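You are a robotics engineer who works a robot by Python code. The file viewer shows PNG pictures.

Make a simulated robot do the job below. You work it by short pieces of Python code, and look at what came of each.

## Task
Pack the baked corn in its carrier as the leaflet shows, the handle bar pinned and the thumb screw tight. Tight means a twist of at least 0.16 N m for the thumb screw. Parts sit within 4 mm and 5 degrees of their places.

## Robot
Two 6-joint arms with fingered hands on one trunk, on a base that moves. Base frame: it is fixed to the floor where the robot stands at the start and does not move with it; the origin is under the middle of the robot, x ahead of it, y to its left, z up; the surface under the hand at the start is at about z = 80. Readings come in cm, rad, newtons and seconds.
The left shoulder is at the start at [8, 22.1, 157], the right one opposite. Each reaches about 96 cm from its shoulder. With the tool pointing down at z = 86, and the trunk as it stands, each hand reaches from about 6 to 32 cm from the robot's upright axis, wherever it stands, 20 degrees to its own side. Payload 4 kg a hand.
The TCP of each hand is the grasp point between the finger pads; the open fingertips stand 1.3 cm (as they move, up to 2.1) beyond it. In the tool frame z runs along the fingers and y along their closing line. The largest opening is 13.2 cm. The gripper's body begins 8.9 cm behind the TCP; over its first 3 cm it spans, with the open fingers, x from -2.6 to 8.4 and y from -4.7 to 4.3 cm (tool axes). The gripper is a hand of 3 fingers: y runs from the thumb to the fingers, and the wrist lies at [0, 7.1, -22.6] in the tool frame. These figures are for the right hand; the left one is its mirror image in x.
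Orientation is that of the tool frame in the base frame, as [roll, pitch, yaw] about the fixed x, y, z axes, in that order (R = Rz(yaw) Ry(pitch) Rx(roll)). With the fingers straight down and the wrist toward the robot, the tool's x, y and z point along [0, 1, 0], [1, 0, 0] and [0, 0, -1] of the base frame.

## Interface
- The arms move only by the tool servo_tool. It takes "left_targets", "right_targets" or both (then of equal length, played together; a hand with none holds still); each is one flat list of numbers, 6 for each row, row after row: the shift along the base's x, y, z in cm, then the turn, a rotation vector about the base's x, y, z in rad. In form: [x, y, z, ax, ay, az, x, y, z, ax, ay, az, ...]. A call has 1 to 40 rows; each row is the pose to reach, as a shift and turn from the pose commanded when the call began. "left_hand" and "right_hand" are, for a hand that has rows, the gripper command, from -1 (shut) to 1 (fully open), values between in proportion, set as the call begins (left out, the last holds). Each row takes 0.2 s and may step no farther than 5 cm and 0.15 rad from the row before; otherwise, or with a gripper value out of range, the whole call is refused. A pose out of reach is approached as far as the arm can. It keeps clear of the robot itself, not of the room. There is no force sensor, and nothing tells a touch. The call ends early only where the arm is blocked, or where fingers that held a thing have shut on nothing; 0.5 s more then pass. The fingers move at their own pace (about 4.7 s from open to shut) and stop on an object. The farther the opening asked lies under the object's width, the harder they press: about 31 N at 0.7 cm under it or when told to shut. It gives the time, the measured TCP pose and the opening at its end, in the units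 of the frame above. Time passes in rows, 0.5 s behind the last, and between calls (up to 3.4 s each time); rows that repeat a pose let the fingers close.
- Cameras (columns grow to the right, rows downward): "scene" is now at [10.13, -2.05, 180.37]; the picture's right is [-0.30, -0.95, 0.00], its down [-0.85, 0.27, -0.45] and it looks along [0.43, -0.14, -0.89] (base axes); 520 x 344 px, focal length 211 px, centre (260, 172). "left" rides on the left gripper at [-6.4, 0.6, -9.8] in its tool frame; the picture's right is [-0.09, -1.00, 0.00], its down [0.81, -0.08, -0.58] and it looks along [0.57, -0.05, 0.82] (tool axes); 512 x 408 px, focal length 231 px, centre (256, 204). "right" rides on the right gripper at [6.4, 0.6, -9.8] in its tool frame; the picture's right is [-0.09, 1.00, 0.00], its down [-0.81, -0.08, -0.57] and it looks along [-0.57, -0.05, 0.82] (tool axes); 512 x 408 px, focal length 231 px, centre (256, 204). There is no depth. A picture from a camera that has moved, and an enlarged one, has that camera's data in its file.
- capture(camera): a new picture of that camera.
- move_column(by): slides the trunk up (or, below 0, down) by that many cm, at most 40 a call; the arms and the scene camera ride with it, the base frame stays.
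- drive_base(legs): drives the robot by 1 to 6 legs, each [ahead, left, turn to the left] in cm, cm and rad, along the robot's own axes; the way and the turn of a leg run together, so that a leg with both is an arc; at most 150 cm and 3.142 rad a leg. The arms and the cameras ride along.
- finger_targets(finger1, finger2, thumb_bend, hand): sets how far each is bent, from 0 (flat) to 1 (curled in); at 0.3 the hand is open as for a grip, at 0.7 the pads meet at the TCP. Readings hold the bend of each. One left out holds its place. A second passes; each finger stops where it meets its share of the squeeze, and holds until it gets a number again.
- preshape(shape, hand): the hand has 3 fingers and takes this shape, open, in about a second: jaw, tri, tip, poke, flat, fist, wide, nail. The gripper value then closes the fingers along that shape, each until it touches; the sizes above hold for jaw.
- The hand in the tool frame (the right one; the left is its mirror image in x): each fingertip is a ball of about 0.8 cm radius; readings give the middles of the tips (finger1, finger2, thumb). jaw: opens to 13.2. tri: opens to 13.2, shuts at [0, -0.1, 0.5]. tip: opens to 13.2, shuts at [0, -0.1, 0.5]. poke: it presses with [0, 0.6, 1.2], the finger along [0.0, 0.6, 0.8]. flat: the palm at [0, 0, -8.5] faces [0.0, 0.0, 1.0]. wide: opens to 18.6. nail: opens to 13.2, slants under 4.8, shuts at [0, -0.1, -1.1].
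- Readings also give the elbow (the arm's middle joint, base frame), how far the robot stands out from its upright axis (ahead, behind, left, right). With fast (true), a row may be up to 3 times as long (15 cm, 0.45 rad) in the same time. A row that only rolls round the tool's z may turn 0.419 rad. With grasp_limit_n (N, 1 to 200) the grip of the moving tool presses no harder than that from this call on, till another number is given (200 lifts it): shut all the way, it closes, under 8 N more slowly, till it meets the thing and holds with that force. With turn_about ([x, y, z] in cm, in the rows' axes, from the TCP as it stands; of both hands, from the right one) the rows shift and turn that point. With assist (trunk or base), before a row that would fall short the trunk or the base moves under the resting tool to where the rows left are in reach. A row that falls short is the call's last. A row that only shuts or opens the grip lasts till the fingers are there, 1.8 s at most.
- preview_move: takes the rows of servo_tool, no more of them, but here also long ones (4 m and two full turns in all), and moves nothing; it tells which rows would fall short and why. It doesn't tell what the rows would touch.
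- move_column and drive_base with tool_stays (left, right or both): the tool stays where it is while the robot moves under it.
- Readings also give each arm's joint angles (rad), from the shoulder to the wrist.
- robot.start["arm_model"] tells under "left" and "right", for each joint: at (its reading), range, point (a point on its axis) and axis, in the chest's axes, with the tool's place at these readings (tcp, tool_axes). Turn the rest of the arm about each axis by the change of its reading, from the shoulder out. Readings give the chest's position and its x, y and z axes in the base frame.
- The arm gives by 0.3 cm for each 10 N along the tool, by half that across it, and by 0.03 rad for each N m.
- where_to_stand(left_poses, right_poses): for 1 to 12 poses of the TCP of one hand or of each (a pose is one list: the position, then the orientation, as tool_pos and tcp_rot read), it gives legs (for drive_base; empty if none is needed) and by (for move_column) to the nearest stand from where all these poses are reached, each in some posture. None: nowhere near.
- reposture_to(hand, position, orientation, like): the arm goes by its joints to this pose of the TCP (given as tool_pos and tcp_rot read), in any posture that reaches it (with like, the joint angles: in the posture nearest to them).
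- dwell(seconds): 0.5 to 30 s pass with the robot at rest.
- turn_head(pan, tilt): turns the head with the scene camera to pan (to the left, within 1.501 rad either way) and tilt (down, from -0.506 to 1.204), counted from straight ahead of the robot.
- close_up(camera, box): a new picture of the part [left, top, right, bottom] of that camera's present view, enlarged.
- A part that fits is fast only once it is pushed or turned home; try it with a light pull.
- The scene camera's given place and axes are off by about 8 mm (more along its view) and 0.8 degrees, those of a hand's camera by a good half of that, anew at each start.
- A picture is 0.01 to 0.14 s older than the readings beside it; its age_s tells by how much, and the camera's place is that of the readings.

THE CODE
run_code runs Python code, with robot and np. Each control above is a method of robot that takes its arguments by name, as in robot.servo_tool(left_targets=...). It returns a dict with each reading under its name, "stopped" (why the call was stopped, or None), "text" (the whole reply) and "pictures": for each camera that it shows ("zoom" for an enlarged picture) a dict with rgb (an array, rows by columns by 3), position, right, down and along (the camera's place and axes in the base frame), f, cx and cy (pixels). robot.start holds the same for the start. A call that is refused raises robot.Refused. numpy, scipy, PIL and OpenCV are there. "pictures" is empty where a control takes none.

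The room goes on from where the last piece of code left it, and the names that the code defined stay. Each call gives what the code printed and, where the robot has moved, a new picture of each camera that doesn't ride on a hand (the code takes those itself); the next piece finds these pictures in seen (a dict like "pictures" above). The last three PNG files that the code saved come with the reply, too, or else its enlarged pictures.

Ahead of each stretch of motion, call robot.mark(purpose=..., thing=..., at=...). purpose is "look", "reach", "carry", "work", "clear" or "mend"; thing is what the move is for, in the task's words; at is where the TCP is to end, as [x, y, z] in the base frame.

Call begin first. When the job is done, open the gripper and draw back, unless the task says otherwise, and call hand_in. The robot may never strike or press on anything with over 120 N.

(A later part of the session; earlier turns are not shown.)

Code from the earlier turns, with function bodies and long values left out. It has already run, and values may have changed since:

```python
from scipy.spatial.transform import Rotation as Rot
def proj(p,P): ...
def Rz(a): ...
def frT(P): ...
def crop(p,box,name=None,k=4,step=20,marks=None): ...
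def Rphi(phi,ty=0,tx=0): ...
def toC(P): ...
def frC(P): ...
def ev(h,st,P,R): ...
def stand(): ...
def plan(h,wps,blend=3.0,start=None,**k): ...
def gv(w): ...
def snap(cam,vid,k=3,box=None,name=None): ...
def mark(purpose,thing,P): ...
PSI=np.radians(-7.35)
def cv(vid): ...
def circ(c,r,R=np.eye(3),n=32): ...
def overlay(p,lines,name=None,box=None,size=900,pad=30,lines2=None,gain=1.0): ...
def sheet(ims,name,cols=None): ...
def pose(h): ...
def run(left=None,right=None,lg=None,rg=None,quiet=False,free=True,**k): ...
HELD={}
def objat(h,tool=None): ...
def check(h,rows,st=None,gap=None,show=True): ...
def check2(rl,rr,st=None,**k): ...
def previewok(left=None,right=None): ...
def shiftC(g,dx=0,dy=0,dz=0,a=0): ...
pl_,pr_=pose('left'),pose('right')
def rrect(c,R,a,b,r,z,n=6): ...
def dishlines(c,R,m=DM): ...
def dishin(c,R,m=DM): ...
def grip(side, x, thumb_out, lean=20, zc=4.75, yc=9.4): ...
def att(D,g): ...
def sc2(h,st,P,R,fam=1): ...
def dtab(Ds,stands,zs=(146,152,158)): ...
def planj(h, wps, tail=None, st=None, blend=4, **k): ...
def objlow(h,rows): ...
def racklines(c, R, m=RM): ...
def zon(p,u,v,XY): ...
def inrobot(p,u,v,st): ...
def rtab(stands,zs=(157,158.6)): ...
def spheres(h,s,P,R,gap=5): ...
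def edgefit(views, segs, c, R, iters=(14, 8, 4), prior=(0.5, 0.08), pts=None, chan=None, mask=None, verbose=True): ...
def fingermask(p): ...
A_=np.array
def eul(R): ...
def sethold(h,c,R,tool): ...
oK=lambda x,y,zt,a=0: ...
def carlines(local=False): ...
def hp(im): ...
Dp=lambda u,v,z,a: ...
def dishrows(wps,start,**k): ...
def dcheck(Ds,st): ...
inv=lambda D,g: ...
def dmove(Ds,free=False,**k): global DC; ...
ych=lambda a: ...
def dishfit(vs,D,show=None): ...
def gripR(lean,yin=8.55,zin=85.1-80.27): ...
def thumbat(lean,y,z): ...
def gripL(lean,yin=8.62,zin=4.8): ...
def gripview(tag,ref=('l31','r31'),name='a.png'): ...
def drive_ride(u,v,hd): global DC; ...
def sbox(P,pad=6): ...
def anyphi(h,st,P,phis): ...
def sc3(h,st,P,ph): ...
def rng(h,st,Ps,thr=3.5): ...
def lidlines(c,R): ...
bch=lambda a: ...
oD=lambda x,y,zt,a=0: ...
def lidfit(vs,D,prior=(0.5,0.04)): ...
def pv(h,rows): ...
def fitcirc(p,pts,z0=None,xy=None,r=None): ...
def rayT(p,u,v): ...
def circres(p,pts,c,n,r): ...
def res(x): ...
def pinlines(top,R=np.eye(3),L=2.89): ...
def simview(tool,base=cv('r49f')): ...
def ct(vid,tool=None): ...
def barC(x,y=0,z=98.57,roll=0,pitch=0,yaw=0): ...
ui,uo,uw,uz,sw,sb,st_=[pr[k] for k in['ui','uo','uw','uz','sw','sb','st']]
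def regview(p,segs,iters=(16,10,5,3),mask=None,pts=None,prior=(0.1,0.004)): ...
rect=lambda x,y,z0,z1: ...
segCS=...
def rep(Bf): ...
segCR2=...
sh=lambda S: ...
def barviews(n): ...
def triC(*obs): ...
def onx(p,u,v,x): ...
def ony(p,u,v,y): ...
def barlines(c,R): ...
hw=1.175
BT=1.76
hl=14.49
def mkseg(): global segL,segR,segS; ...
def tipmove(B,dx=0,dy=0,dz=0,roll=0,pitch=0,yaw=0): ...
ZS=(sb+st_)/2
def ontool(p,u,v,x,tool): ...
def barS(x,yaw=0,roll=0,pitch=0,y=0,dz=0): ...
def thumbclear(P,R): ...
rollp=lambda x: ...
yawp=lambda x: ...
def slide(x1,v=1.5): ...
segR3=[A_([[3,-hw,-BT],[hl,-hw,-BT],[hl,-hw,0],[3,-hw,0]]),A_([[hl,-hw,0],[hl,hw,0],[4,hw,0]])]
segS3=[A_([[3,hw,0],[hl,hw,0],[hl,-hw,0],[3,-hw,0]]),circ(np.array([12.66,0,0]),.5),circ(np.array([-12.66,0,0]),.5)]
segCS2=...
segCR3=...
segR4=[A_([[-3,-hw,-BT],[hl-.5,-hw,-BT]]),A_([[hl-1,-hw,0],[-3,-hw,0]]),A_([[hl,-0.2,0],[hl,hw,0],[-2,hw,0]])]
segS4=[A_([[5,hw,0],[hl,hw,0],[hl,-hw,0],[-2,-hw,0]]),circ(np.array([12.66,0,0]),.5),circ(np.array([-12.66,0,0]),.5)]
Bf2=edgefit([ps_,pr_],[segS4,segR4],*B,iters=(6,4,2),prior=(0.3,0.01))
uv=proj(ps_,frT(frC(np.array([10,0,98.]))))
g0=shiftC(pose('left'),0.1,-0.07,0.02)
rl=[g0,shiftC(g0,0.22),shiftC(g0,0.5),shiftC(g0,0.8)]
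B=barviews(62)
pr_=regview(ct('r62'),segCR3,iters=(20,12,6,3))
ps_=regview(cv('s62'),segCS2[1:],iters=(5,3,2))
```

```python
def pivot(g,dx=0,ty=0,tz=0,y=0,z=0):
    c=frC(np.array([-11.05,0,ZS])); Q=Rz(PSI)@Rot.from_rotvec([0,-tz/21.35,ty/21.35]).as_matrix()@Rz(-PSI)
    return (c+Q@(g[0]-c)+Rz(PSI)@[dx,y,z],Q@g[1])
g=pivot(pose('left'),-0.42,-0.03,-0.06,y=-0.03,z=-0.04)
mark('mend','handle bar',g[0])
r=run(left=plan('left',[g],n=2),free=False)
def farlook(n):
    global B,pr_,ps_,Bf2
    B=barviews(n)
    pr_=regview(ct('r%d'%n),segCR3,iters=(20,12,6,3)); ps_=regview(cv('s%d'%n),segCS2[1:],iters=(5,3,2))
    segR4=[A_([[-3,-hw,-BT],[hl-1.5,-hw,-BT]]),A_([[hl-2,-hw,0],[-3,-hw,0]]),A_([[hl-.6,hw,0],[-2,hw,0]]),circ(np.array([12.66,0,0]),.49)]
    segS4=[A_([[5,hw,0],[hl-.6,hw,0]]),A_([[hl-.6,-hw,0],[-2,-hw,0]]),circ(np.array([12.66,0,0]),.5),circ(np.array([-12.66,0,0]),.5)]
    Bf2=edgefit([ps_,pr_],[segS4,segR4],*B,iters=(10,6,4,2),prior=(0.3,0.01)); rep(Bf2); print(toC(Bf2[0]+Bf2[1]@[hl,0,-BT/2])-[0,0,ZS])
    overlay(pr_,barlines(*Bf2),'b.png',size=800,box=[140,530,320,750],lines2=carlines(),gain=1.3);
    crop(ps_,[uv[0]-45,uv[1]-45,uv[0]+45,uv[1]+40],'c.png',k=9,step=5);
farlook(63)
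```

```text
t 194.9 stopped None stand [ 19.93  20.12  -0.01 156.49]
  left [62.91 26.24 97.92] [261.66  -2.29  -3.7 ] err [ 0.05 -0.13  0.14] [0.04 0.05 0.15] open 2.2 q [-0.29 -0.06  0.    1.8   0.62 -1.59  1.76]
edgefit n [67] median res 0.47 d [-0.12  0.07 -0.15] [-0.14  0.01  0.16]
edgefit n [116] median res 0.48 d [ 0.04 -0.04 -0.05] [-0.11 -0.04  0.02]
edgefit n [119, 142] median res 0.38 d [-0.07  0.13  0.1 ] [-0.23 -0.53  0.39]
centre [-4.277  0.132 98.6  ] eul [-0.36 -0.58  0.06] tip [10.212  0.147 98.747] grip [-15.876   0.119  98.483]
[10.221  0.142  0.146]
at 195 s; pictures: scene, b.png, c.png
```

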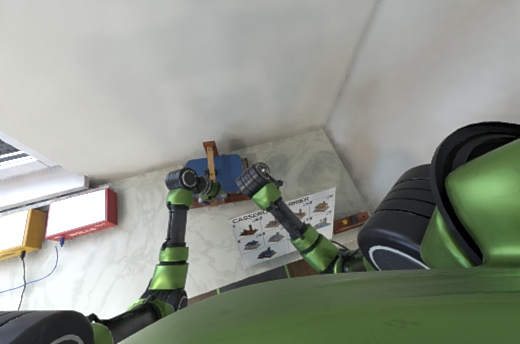

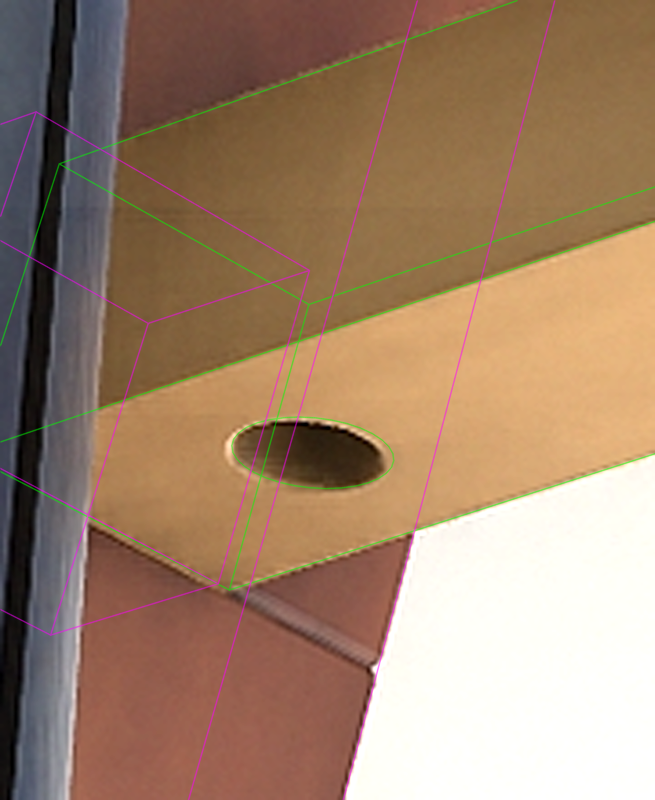

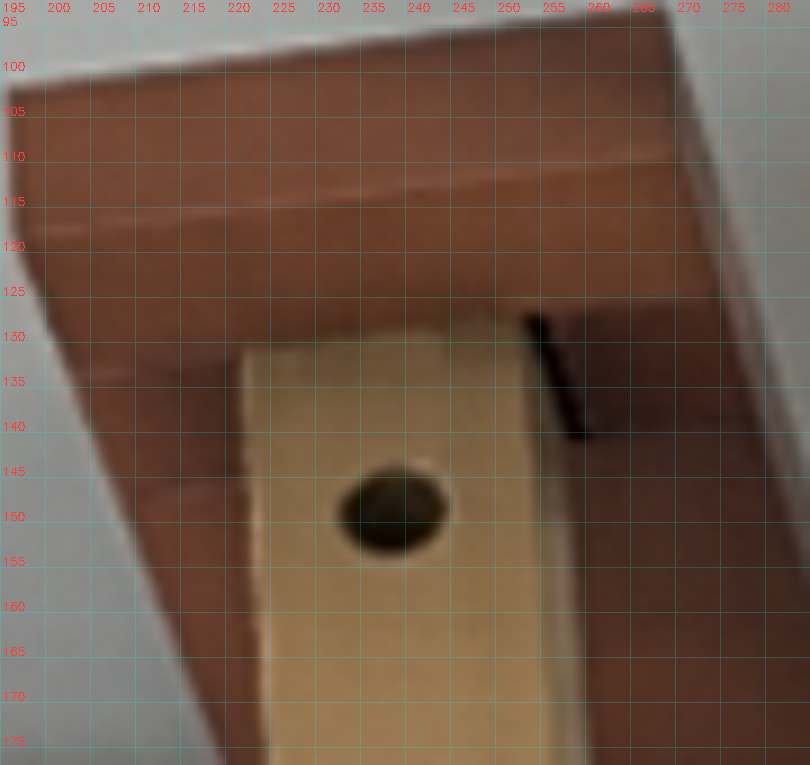

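```python
g=pivot(pose('left'),0.0,-0.0,-0.15,y=-0.1,z=0.02)
r=run(left=plan('left',[g],n=1),free=False)
farlook(64)
```

```text
t 195.5 stopped None stand [ 19.91  20.09  -0.01 156.48]
  left [62.83 26.21 97.81] [261.78  -2.18  -3.76] err [-0.02 -0.06 -0.02] [ 0.07 -0.25  0.27] open 2.2 q [-0.29 -0.06  0.    1.8   0.62 -1.59  1.76]
edgefit n [67] median res 0.30 d [-0.12  0.09 -0.14] [-0.18 -0.01  0.15]
edgefit n [116] median res 0.48 d [ 0.02 -0.04 -0.05] [-0.16 -0.    0.01]
edgefit n [120, 87] median res 0.43 d [-0.05  0.21  0.12] [ 0.04 -0.6   0.47]
centre [-4.263  0.117 98.586] eul [-0.08 -0.21  0.14] tip [10.227  0.152 98.639] grip [-15.863   0.088  98.543]
[10.23   0.151  0.039]
at 195 s; pictures: scene, b.png, c.png
```

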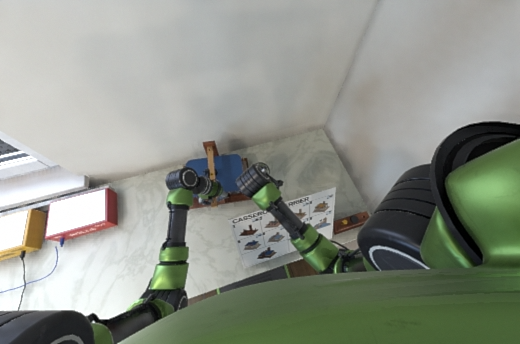

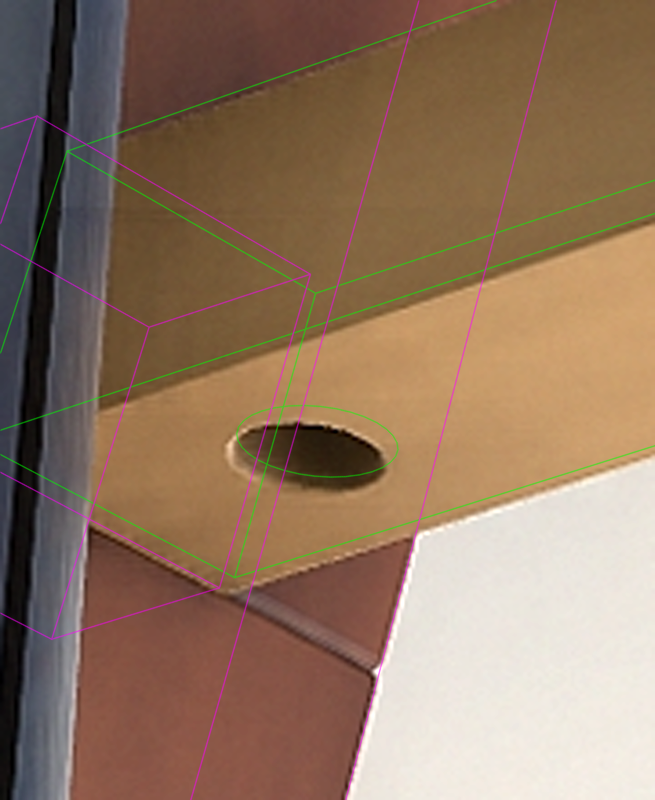

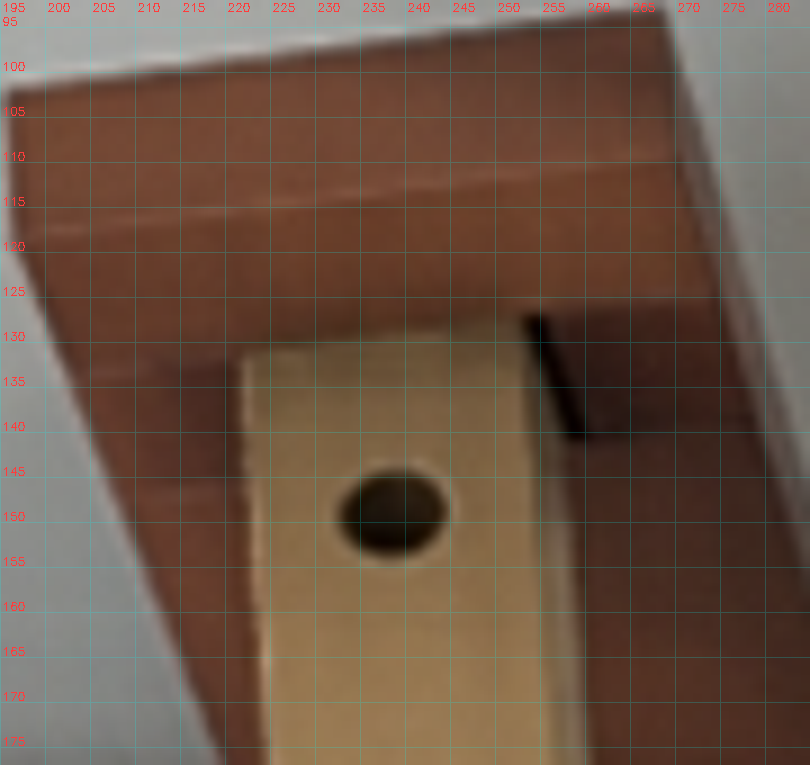

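```python
g=pivot(pose('left'),-0.2)
r=run(left=plan('left',[g],n=1),free=False)
farlook(65)
```

```text
t 196.0 stopped None stand [ 20.12  20.03  -0.01 156.54]
  left [62.78 26.12 97.9 ] [261.78  -2.29  -3.7 ] err [ 0.13 -0.18  0.07] [-0.01 -0.35  0.27] open 2.19 q [-0.29 -0.06  0.    1.8   0.62 -1.59  1.76]
edgefit n [66] median res 0.32 d [-0.18  0.08 -0.12] [-0.2   0.02  0.2 ]
edgefit n [116] median res 0.43 d [ 0.04 -0.04 -0.04] [-0.14  0.01  0.01]
edgefit n [119, 148] median res 0.45 d [0.15 0.09 0.05] [-0.24 -0.55  0.36]
centre [-4.254  0.023 98.518] eul [-0.37 -0.2   0.04] tip [10.236  0.032 98.569] grip [-15.854   0.016  98.477]
[10.239  0.027 -0.031]
at 196 s; pictures: scene, b.png, c.png
```

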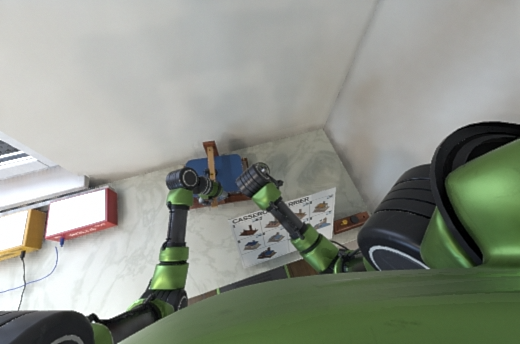

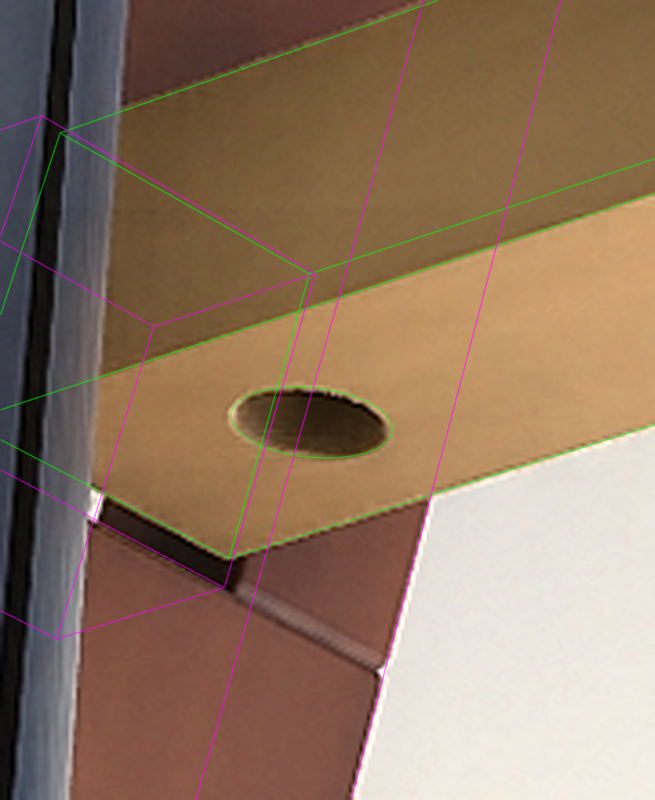

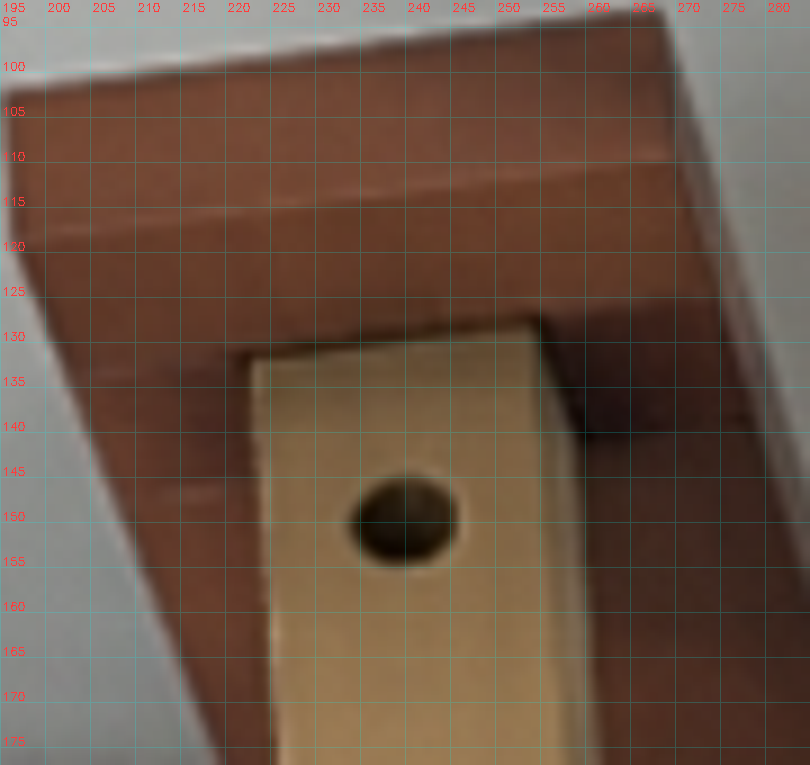

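```python
sethold('left',*Bf2,pose('left'))
g0=pose('left'); print(toC(g0[0]))
rl=[shiftC(g0,d) for d in(0.12,0.3,0.6,1.0,1.35)]
mark('work','handle bar',rl[-1][0])
r=run(left=rl,free=False)
B=barviews(66)
pr_=regview(ct('r66'),segCR3,iters=(20,12,6,3)); ps_=regview(cv('s66'),segCS2[1:],iters=(5,3,2))
overlay(pr_,barlines(*B),'b.png',size=1100,box=[0,0,1380,1008],lines2=carlines());
crop(ps_,[uv[0]-45,uv[1]-45,uv[0]+45,uv[1]+40],'c.png',k=7,step=5);
overlay(ct('l66'),barlines(*B),'a.png',size=1100,box=[0,0,1536,1224],lines2=carlines());
```

```text
[-16.054   0.117  97.833]
t 197.6 stopped None stand [ 20.11  20.02  -0.   156.54]
  left [64.04 26.08 97.88] [261.66  -2.06  -3.76] err [ 0.05 -0.05  0.05] [ 0.08 -0.13  0.15] open 2.19 q [-0.28 -0.03  0.    1.76  0.62 -1.59  1.76]
edgefit n [61] median res 0.11 d [-0.05  0.18 -0.19] [-0.11 -0.11 -0.  ]
edgefit n [116] median res 0.40 d [ 0.04 -0.04 -0.04] [-0.13  0.01  0.01]
at 198 s; pictures: scene, b.png, c.png, a.png
```

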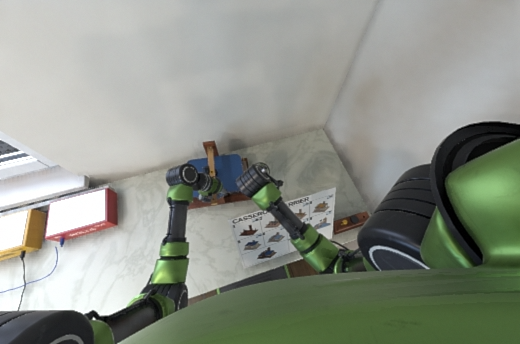

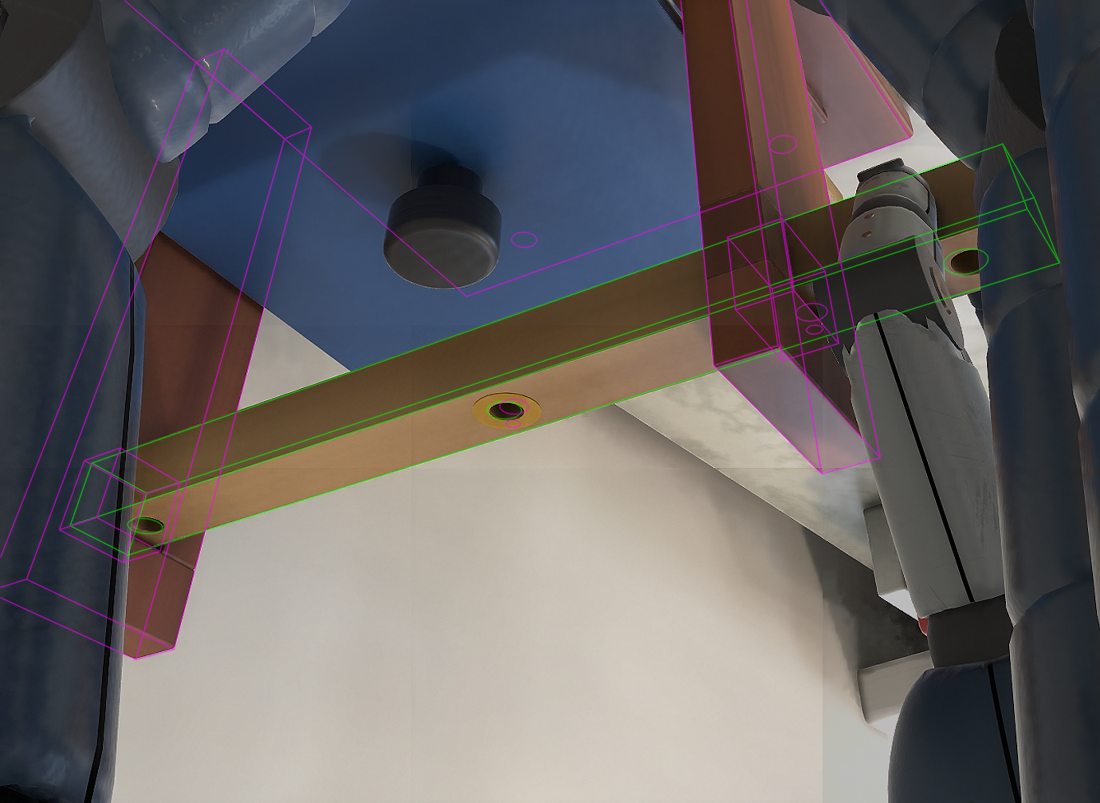

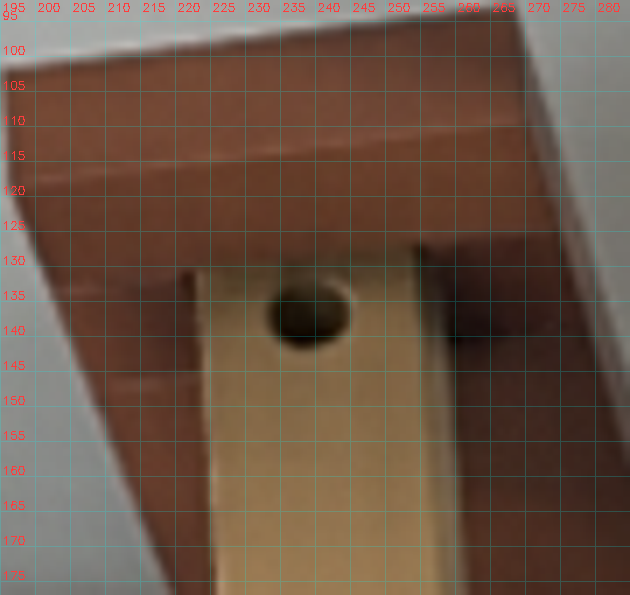

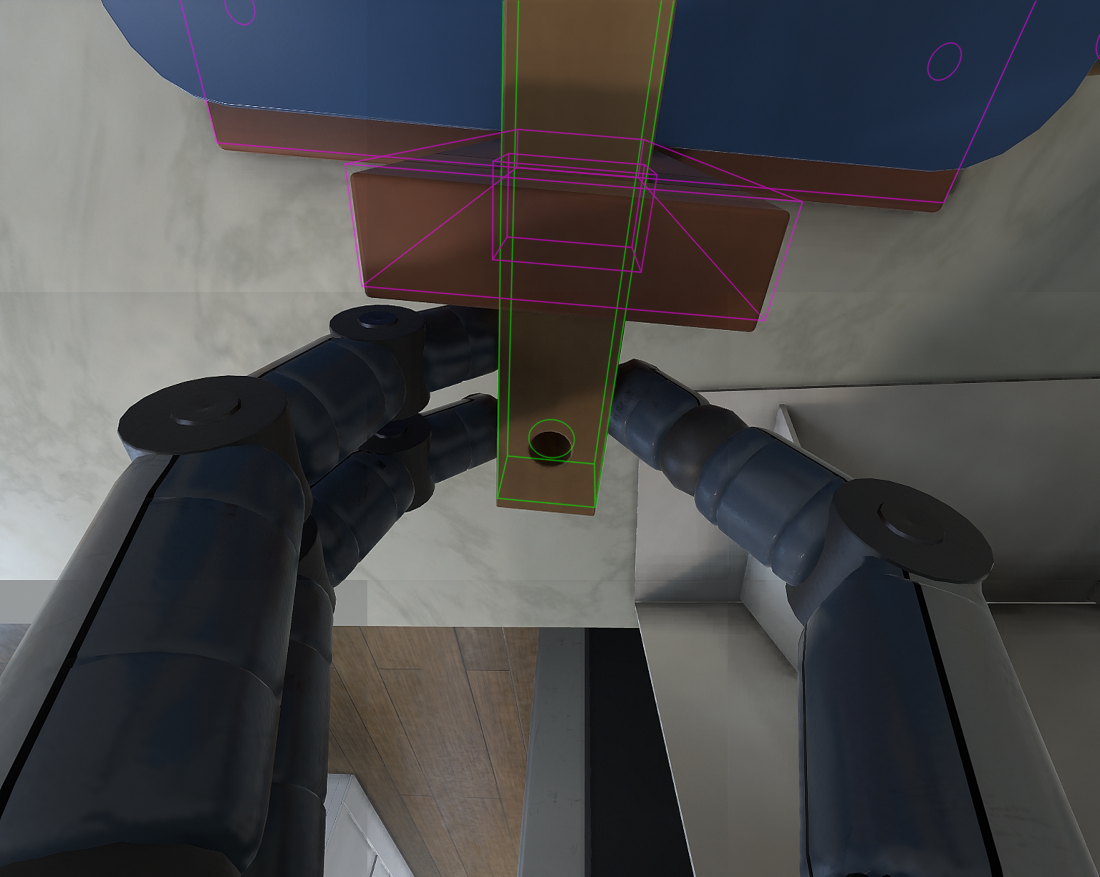

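```python
g0=pose('left'); phC=270+np.degrees(PSI)
BARC=objat('left',pose('left')); del HELD['left']
TC=lambda x,y,z,ph=phC,ty=0,tx=0:(frC(np.array([x,y,z],float)),Rphi(ph,ty,tx))
rl=plan('left',[TC(-20.7,0.1,97.9),TC(-20.7,-2.4,98.0),TC(-17.3,-2.4,98.0)],blend=0.8,v=1.5,vend=0.3,acc=0.5)
check2(rl,[pose('right')],gap=3.3); previewok(left=rl); print([toC(P).round(1) for P,R in rl])
mark('work','handle bar',rl[-1][0])
r=run(left=[g0],lg=gv(3.3),free=False)
```

```text
left 10 rows; margin 0.40 jump 0.04 zmin 96.3 {'wall': 27.4, 'leaf': 3.6, 'upr': 1.5, 'dow': 14.7}  q_end [-0.32 -0.07  0.    1.81  0.68 -1.58  1.82]
right 1 rows; margin 0.45 jump 0.00 zmin 102.1 {'wall': 34.5, 'leaf': 3.8, 'upr': 14.3, 'dow': 14.8} ('obj', {'wall': 39.0, 'leaf': 8.6, 'upr': 16.2, 'dow': 12.3}) q_end [-0.5  -0.23  0.    2.12 -0.59 -1.51 -2.16]
arm-arm 7.5
['every row is in reach']
[array([-15.7,   0.1,  97.8]), array([-17.1,   0.1,  97.9]), array([-18.5,   0.1,  97.9]), array([-20. ,   0.1,  97.9]), array([-20.7,  -0.8,  97.9]), array([-20.6,  -2.2,  98. ]), array([-19.4,  -2.4,  98. ]), array([-18.4,  -2.4,  98. ]), array([-17.7,  -2.4,  98. ]), array([-17.3,  -2.4,  98. ])]
t 198.9 stopped None stand [ 20.08  20.03  -0.   156.54]
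  left [64.05 26.11 97.86] [261.66  -2.29  -3.64] err [ 0.06 -0.02  0.03] [-0.06 -0.34  0.15] open 3.29 q [-0.28 -0.03  0.    1.76  0.62 -1.59  1.76]
at 199 s; pictures: scene
```

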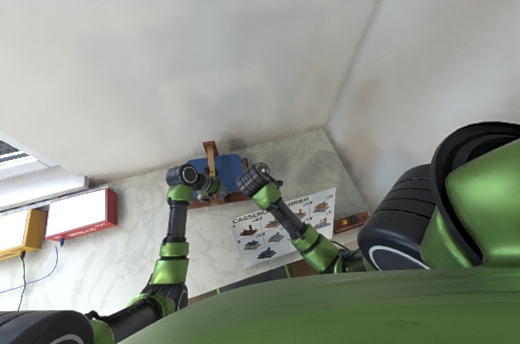

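```python
r=run(left=rl)
def barx(n,x0):
    global pr_,ps_,pl_,Bf2
    snap('left','l%d'%n,k=3); snap('scene','s%d'%n,k=6,box=[170,125,260,270]); snap('right','r%d'%n,k=6,box=[130,240,360,408])
    B=(frC(np.array([x0,0,98.52])),Rz(PSI))
    pr_=regview(ct('r%d'%n),segCR3,iters=(20,12,6,3)); ps_=regview(cv('s%d'%n),segCS2[1:],iters=(5,3,2))
    pl_=regview(ct('l%d'%n),[A_([[-uo,uw,uz],[-ui,uw,uz],[-ui,-uw,uz],[-uo,-uw,uz],[-uo,uw,uz]])],iters=(30,15,6,3),prior=(0.2,0.001))
    segR4=[A_([[-6,-hw,-BT],[8,-hw,-BT]]),A_([[8,-hw,0],[-6,-hw,0]]),A_([[8,hw,0],[-6,hw,0]]),circ(np.array([0,0,0]),.9)]
    segS4=[A_([[2,hw,0],[9,hw,0]]),A_([[9,-hw,0],[-4,-hw,0]]),circ(np.array([0,0,0]),.43)]
    Bf2=edgefit([ps_,pr_],[segS4,segR4],*B,iters=(10,6,4,2),prior=(0.3,0.003)); rep(Bf2)
    overlay(pr_,barlines(*Bf2),'b.png',size=1100,box=[0,0,1380,1008],lines2=carlines());
    overlay(ps_,barlines(*Bf2),'c.png',size=1000,pad=40,lines2=carlines());
    overlay(pl_,barlines(*Bf2),'a.png',size=1100,box=[300,0,1400,800],lines2=carlines());
barx(67,-0.76)
```

```text
t 201.4 stopped None stand [ 20.09  20.02  -0.   156.54]
  left [61.09 24.01 97.94] [262.58  -0.23  -0.03] err [-0.    0.04 -0.06] [ 0.   -0.23 -0.06] open 3.4 q [-0.32 -0.08  0.    1.81  0.68 -1.57  1.82]
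edgefit n [65] median res 0.06 d [-0.1   0.08 -0.13] [-0.18  0.02  0.17]
edgefit n [115] median res 0.45 d [ 0.04 -0.05 -0.02] [-0.14  0.01  0.06]
edgefit n [16] median res 0.30 d [-0.03  0.13 -0.01] [-0.   -0.   -0.04]
edgefit n [80, 137] median res 0.38 d [-0.19  0.03 -0.01] [-0.19 -0.06  0.13]
centre [-0.952  0.009 98.508] eul [-0.18 -0.08  0.13] tip [13.538  0.042 98.53 ] grip [-12.552  -0.018  98.491]
at 201 s; pictures: scene, b.png, c.png, a.png
```

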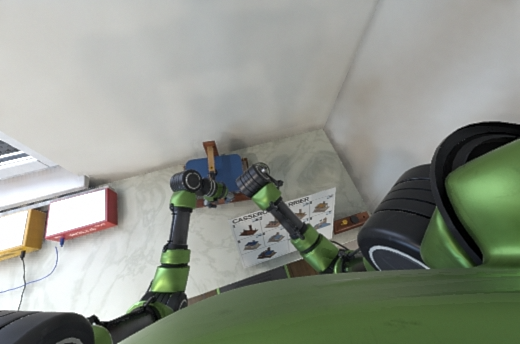

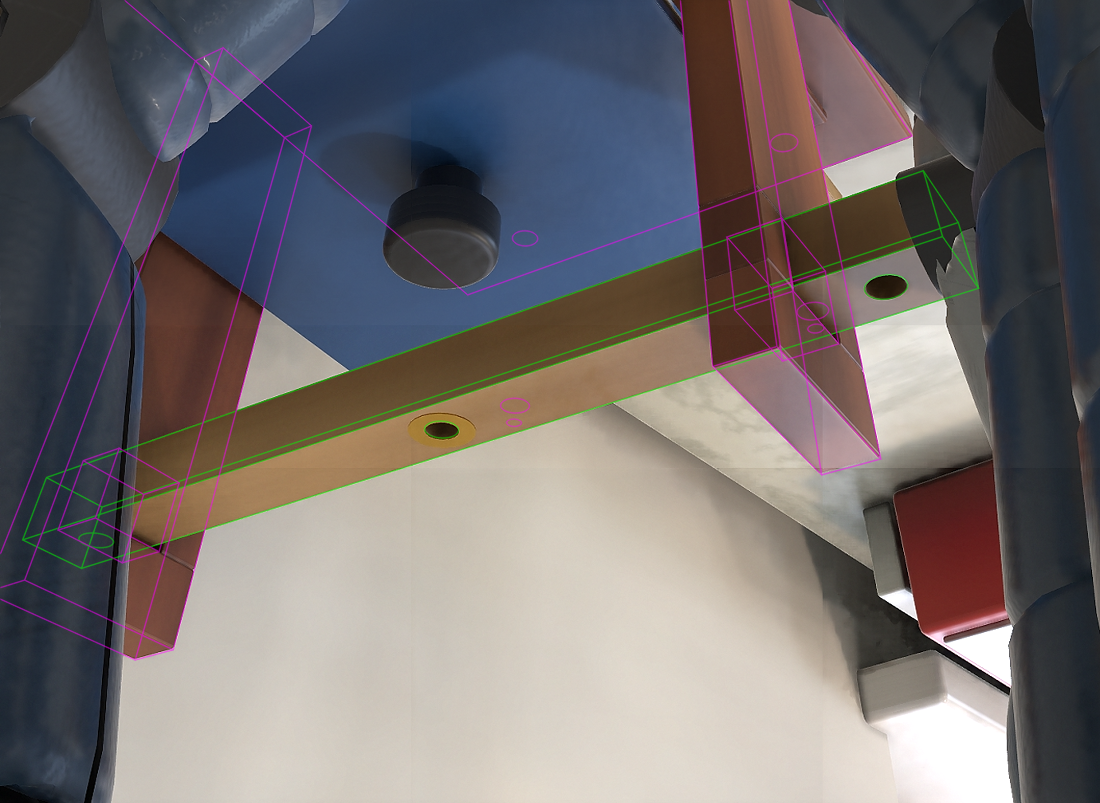

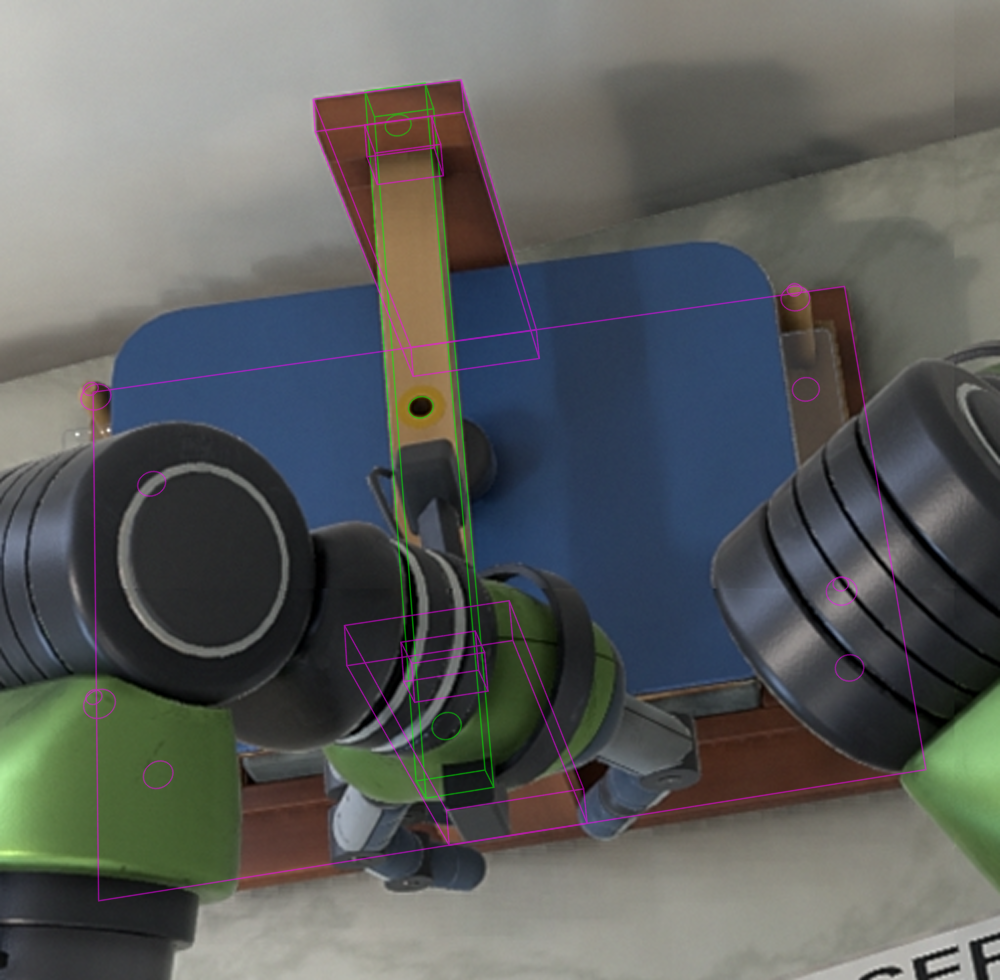

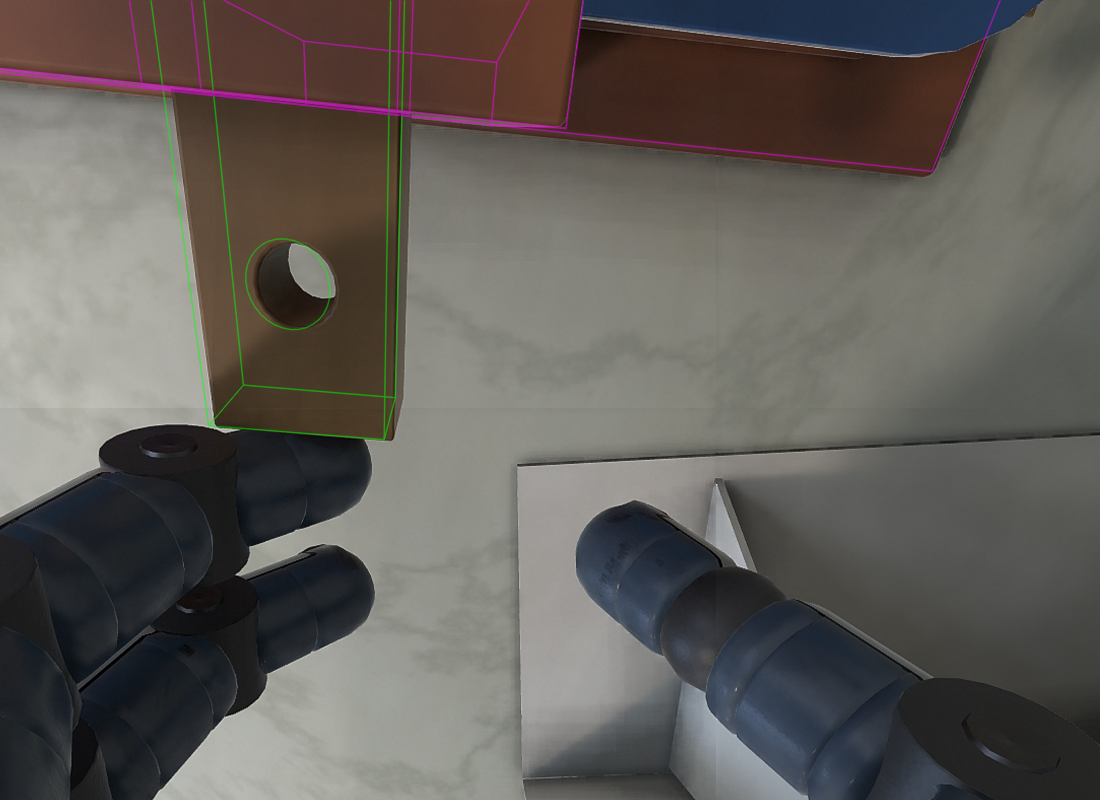

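```python
g0=pose('left')
rl=[shiftC(g0,d) for d in(0.3,0.6,0.8,0.92)]
mark('work','handle bar',rl[-1][0])
r=run(left=rl)
barx(68,-0.03)
```

```text
t 202.6 stopped None stand [ 20.07  20.03  -0.   156.54]
  left [62.05 23.69 98.01] [262.58  -0.34  -0.03] err [ 0.05 -0.17  0.02] [-0.01 -0.29 -0.04] open 3.4 q [-0.32 -0.05  0.    1.78  0.68 -1.57  1.82]
edgefit n [66] median res 0.38 d [-0.08  0.09 -0.15] [-0.21  0.01  0.16]
edgefit n [116] median res 0.43 d [ 0.06 -0.05 -0.02] [-0.14  0.02 -0.  ]
edgefit n [20] median res 0.47 d [-0.09  0.11 -0.12] [-0.   -0.   -0.03]
edgefit n [80, 134] median res 0.09 d [ 0.04 -0.03  0.01] [-0.2  -0.01  0.14]
centre [ 0.015 -0.024 98.531] eul [-0.2  -0.04  0.14] tip [14.505  0.011 98.541] grip [-11.585  -0.052  98.523]
at 203 s; pictures: scene, b.png, c.png, a.png
```

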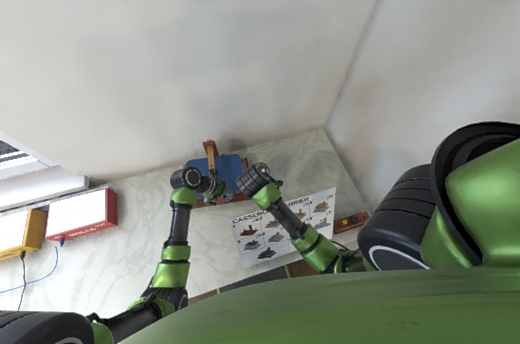

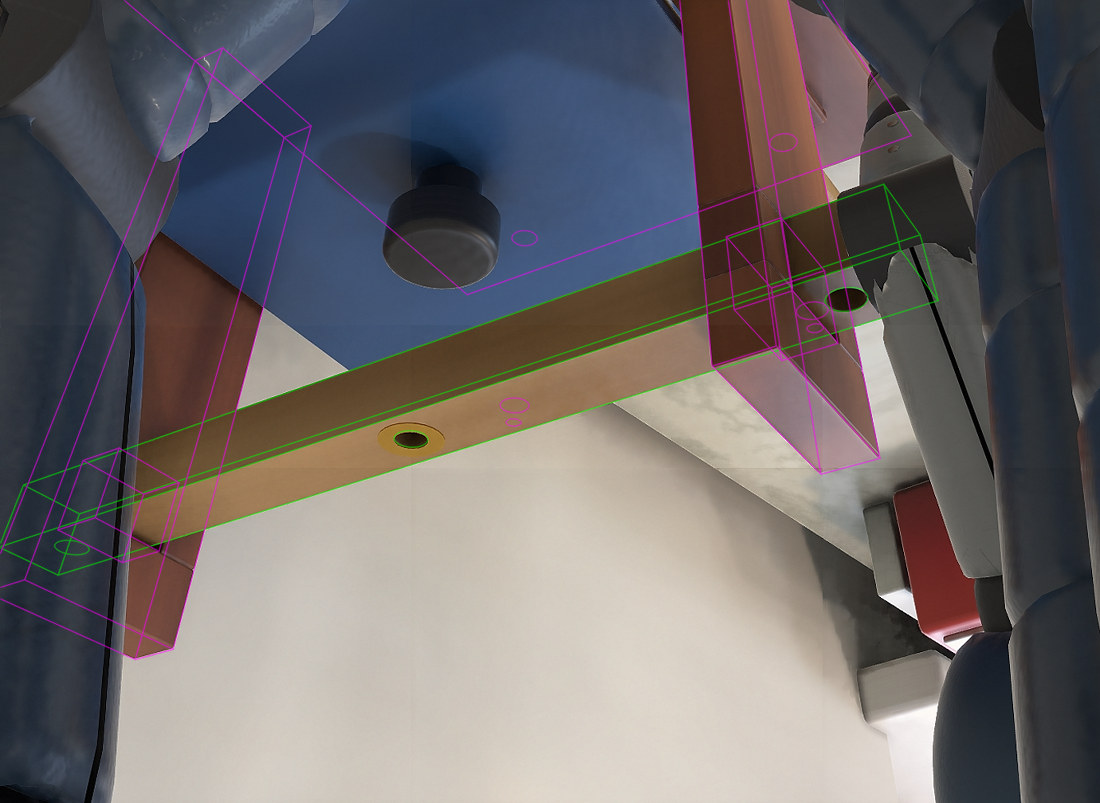

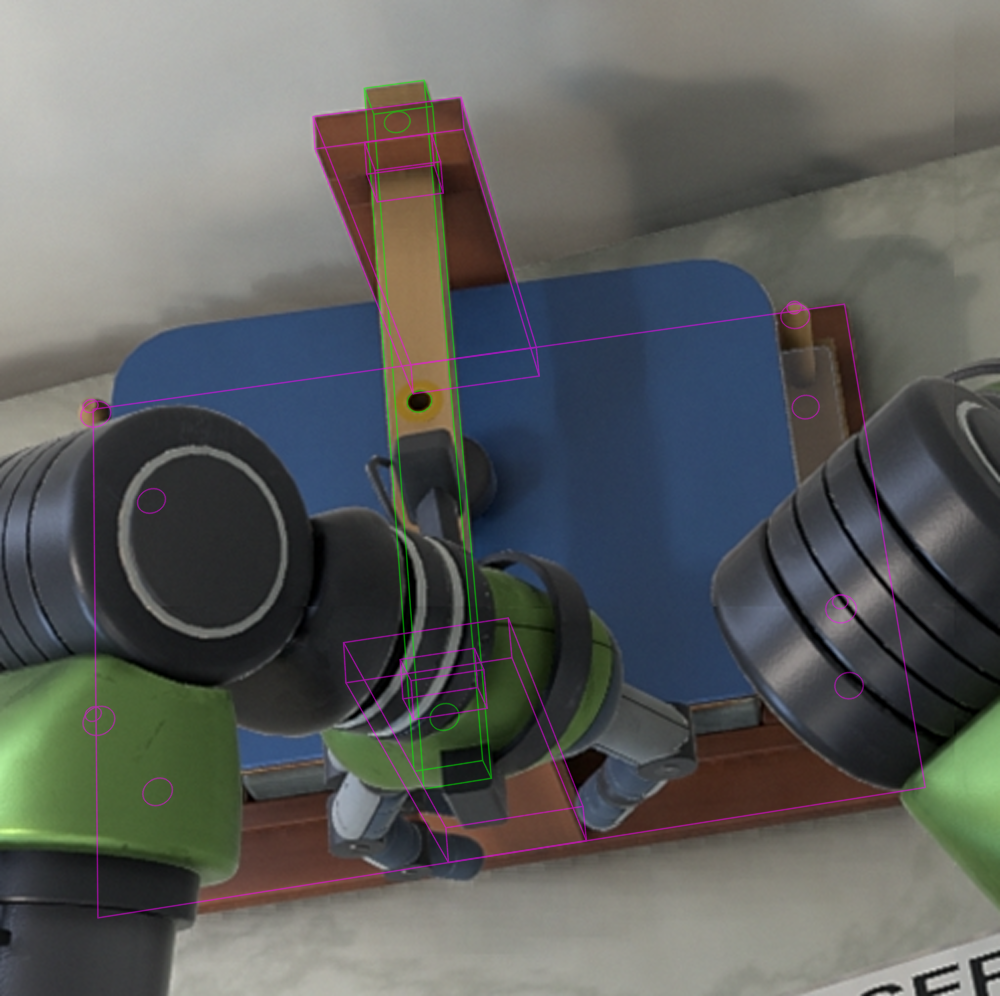

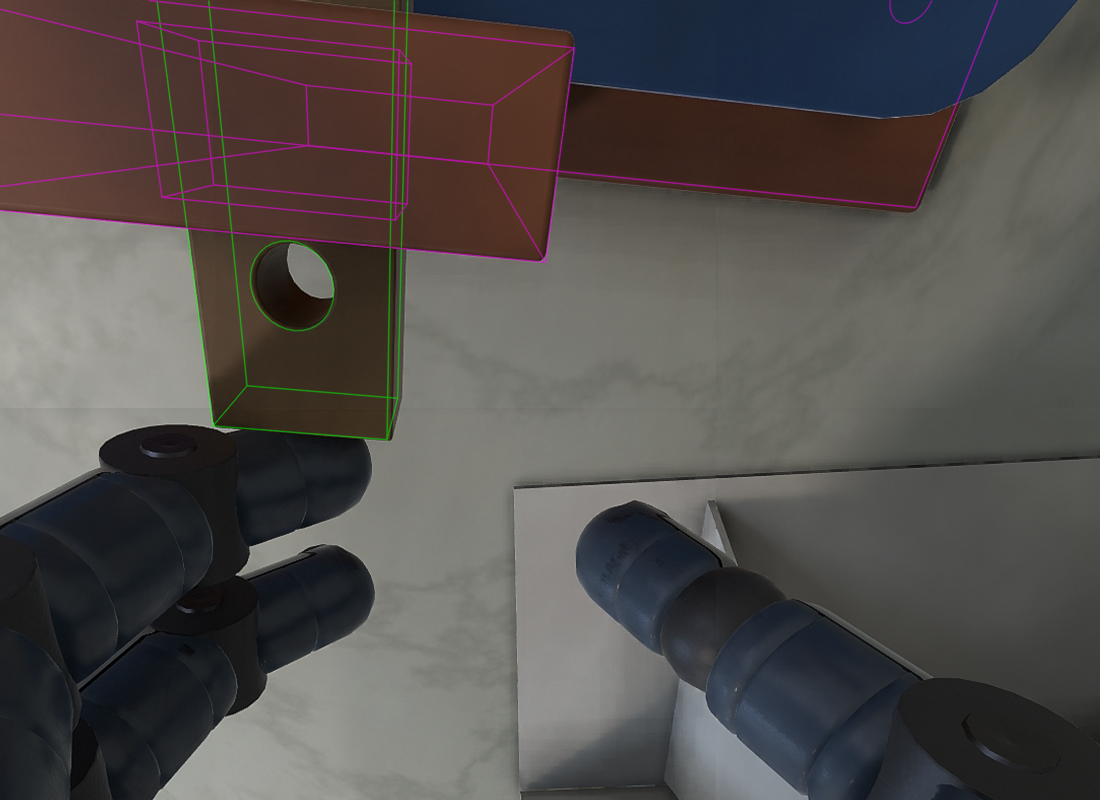

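```python
BARF=Bf2
st=stand()
for nm,x in[('near',-12.66),('mid',0),('far',12.66)]:
    print(nm,rng('right',st,[frC(np.array([x,0,102.])),frC(np.array([x,0,106.]))],thr=2.5))
for ph in(330,340,350,360):
    print(ph,end=' '); check('right',[TC(12.3,0,102,ph),TC(12.3,0,108,ph)],gap=2.5)
for x in(-12,-5,2,8): print(x,rng('left',st,[frC(np.array([x,21,101.]))]))
snap('left','l68f',k=1)
def simview2(vid,tool): return ct(vid,tool)
ims=[]
for (x,y,zz,ph) in [(-5,21,101,320),(0,21,101,320),(-10,21,101,310),(-3,22,102,335)]:
    tl=TC(x,y,zz,ph); s_=ev('left',stand(),*tl); print(tl[0],s_['margin'],s_['cl']['wall'],s_['q'].round(2))
    ims.append(overlay(ct('l68f',tl),barlines(*BARF)+[circ(frC(np.array([0,0,93.])),1.5)],box=[0,0,512,408],size=600,lines2=carlines()))
sheet(ims,'a.png',2)
```

```text
near 0-20,50-120,310-350
mid 0-10,40-130,290-350
far 0-10,40-40,330-350
330 right 2 rows; margin 0.23 jump 0.25 zmin 100.6 {'wall': 3.5, 'leaf': 17.4, 'upr': 0.1, 'dow': 16.3} ('obj', {'wall': 7.9, 'leaf': 39.0, 'upr': 0.3, 'dow': 15.8}) q_end [-0.46  0.76  0.    0.89 -0.6  -1.27 -2.09]
340 right 2 rows; margin 0.33 jump 0.22 zmin 100.6 {'wall': 3.4, 'leaf': 16.3, 'upr': 0.1, 'dow': 16.4} ('obj', {'wall': 8.0, 'leaf': 39.0, 'upr': 0.2, 'dow': 15.8}) q_end [-0.45  0.72  0.    0.96 -0.52 -1.2  -2.27]
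350 right 2 rows; margin 0.40 jump 0.21 zmin 100.6 {'wall': 3.3, 'leaf': 15.3, 'upr': 0.1, 'dow': 16.6} ('obj', {'wall': 8.0, 'leaf': 39.0, 'upr': 0.2, 'dow': 15.8}) q_end [-0.44  0.69  0.    1.02 -0.42 -1.14 -2.46]
360 right 2 rows; margin 0.33 jump 0.20 zmin 100.6 {'wall': 3.2, 'leaf': 14.6, 'upr': 0.1, 'dow': 16.5} ('obj', {'wall': 8.0, 'leaf': 38.9, 'upr': 0.2, 'dow': 15.8}) q_end [-0.42  0.67  0.    1.06 -0.3  -1.09 -2.67]
-12 20-90,280-350
-5 20-100,270-350
2 20-110,260-350
8 20-100,310-350
[ 76.288  45.592 101.   ] 0.6675519562323864 16.6293086146473 [ 0.19  0.14  0.    1.65  0.54 -1.34  2.25]
[ 81.247  44.951 101.   ] 0.7206414981048459 11.670577070592557 [ 0.15  0.27  0.    1.48  0.53 -1.29  2.26]
[ 71.329  46.234 101.   ] 0.5270628456751589 20.70059095798848 [ 0.24  0.04  0.    1.77  0.62 -1.48  2.07]
[ 78.4    46.328 102.   ] 0.48033937964839657 15.806494749992211 [ 0.16  0.17  0.    1.64  0.4  -1.23  2.52]
at 203 s; pictures: a.png
```

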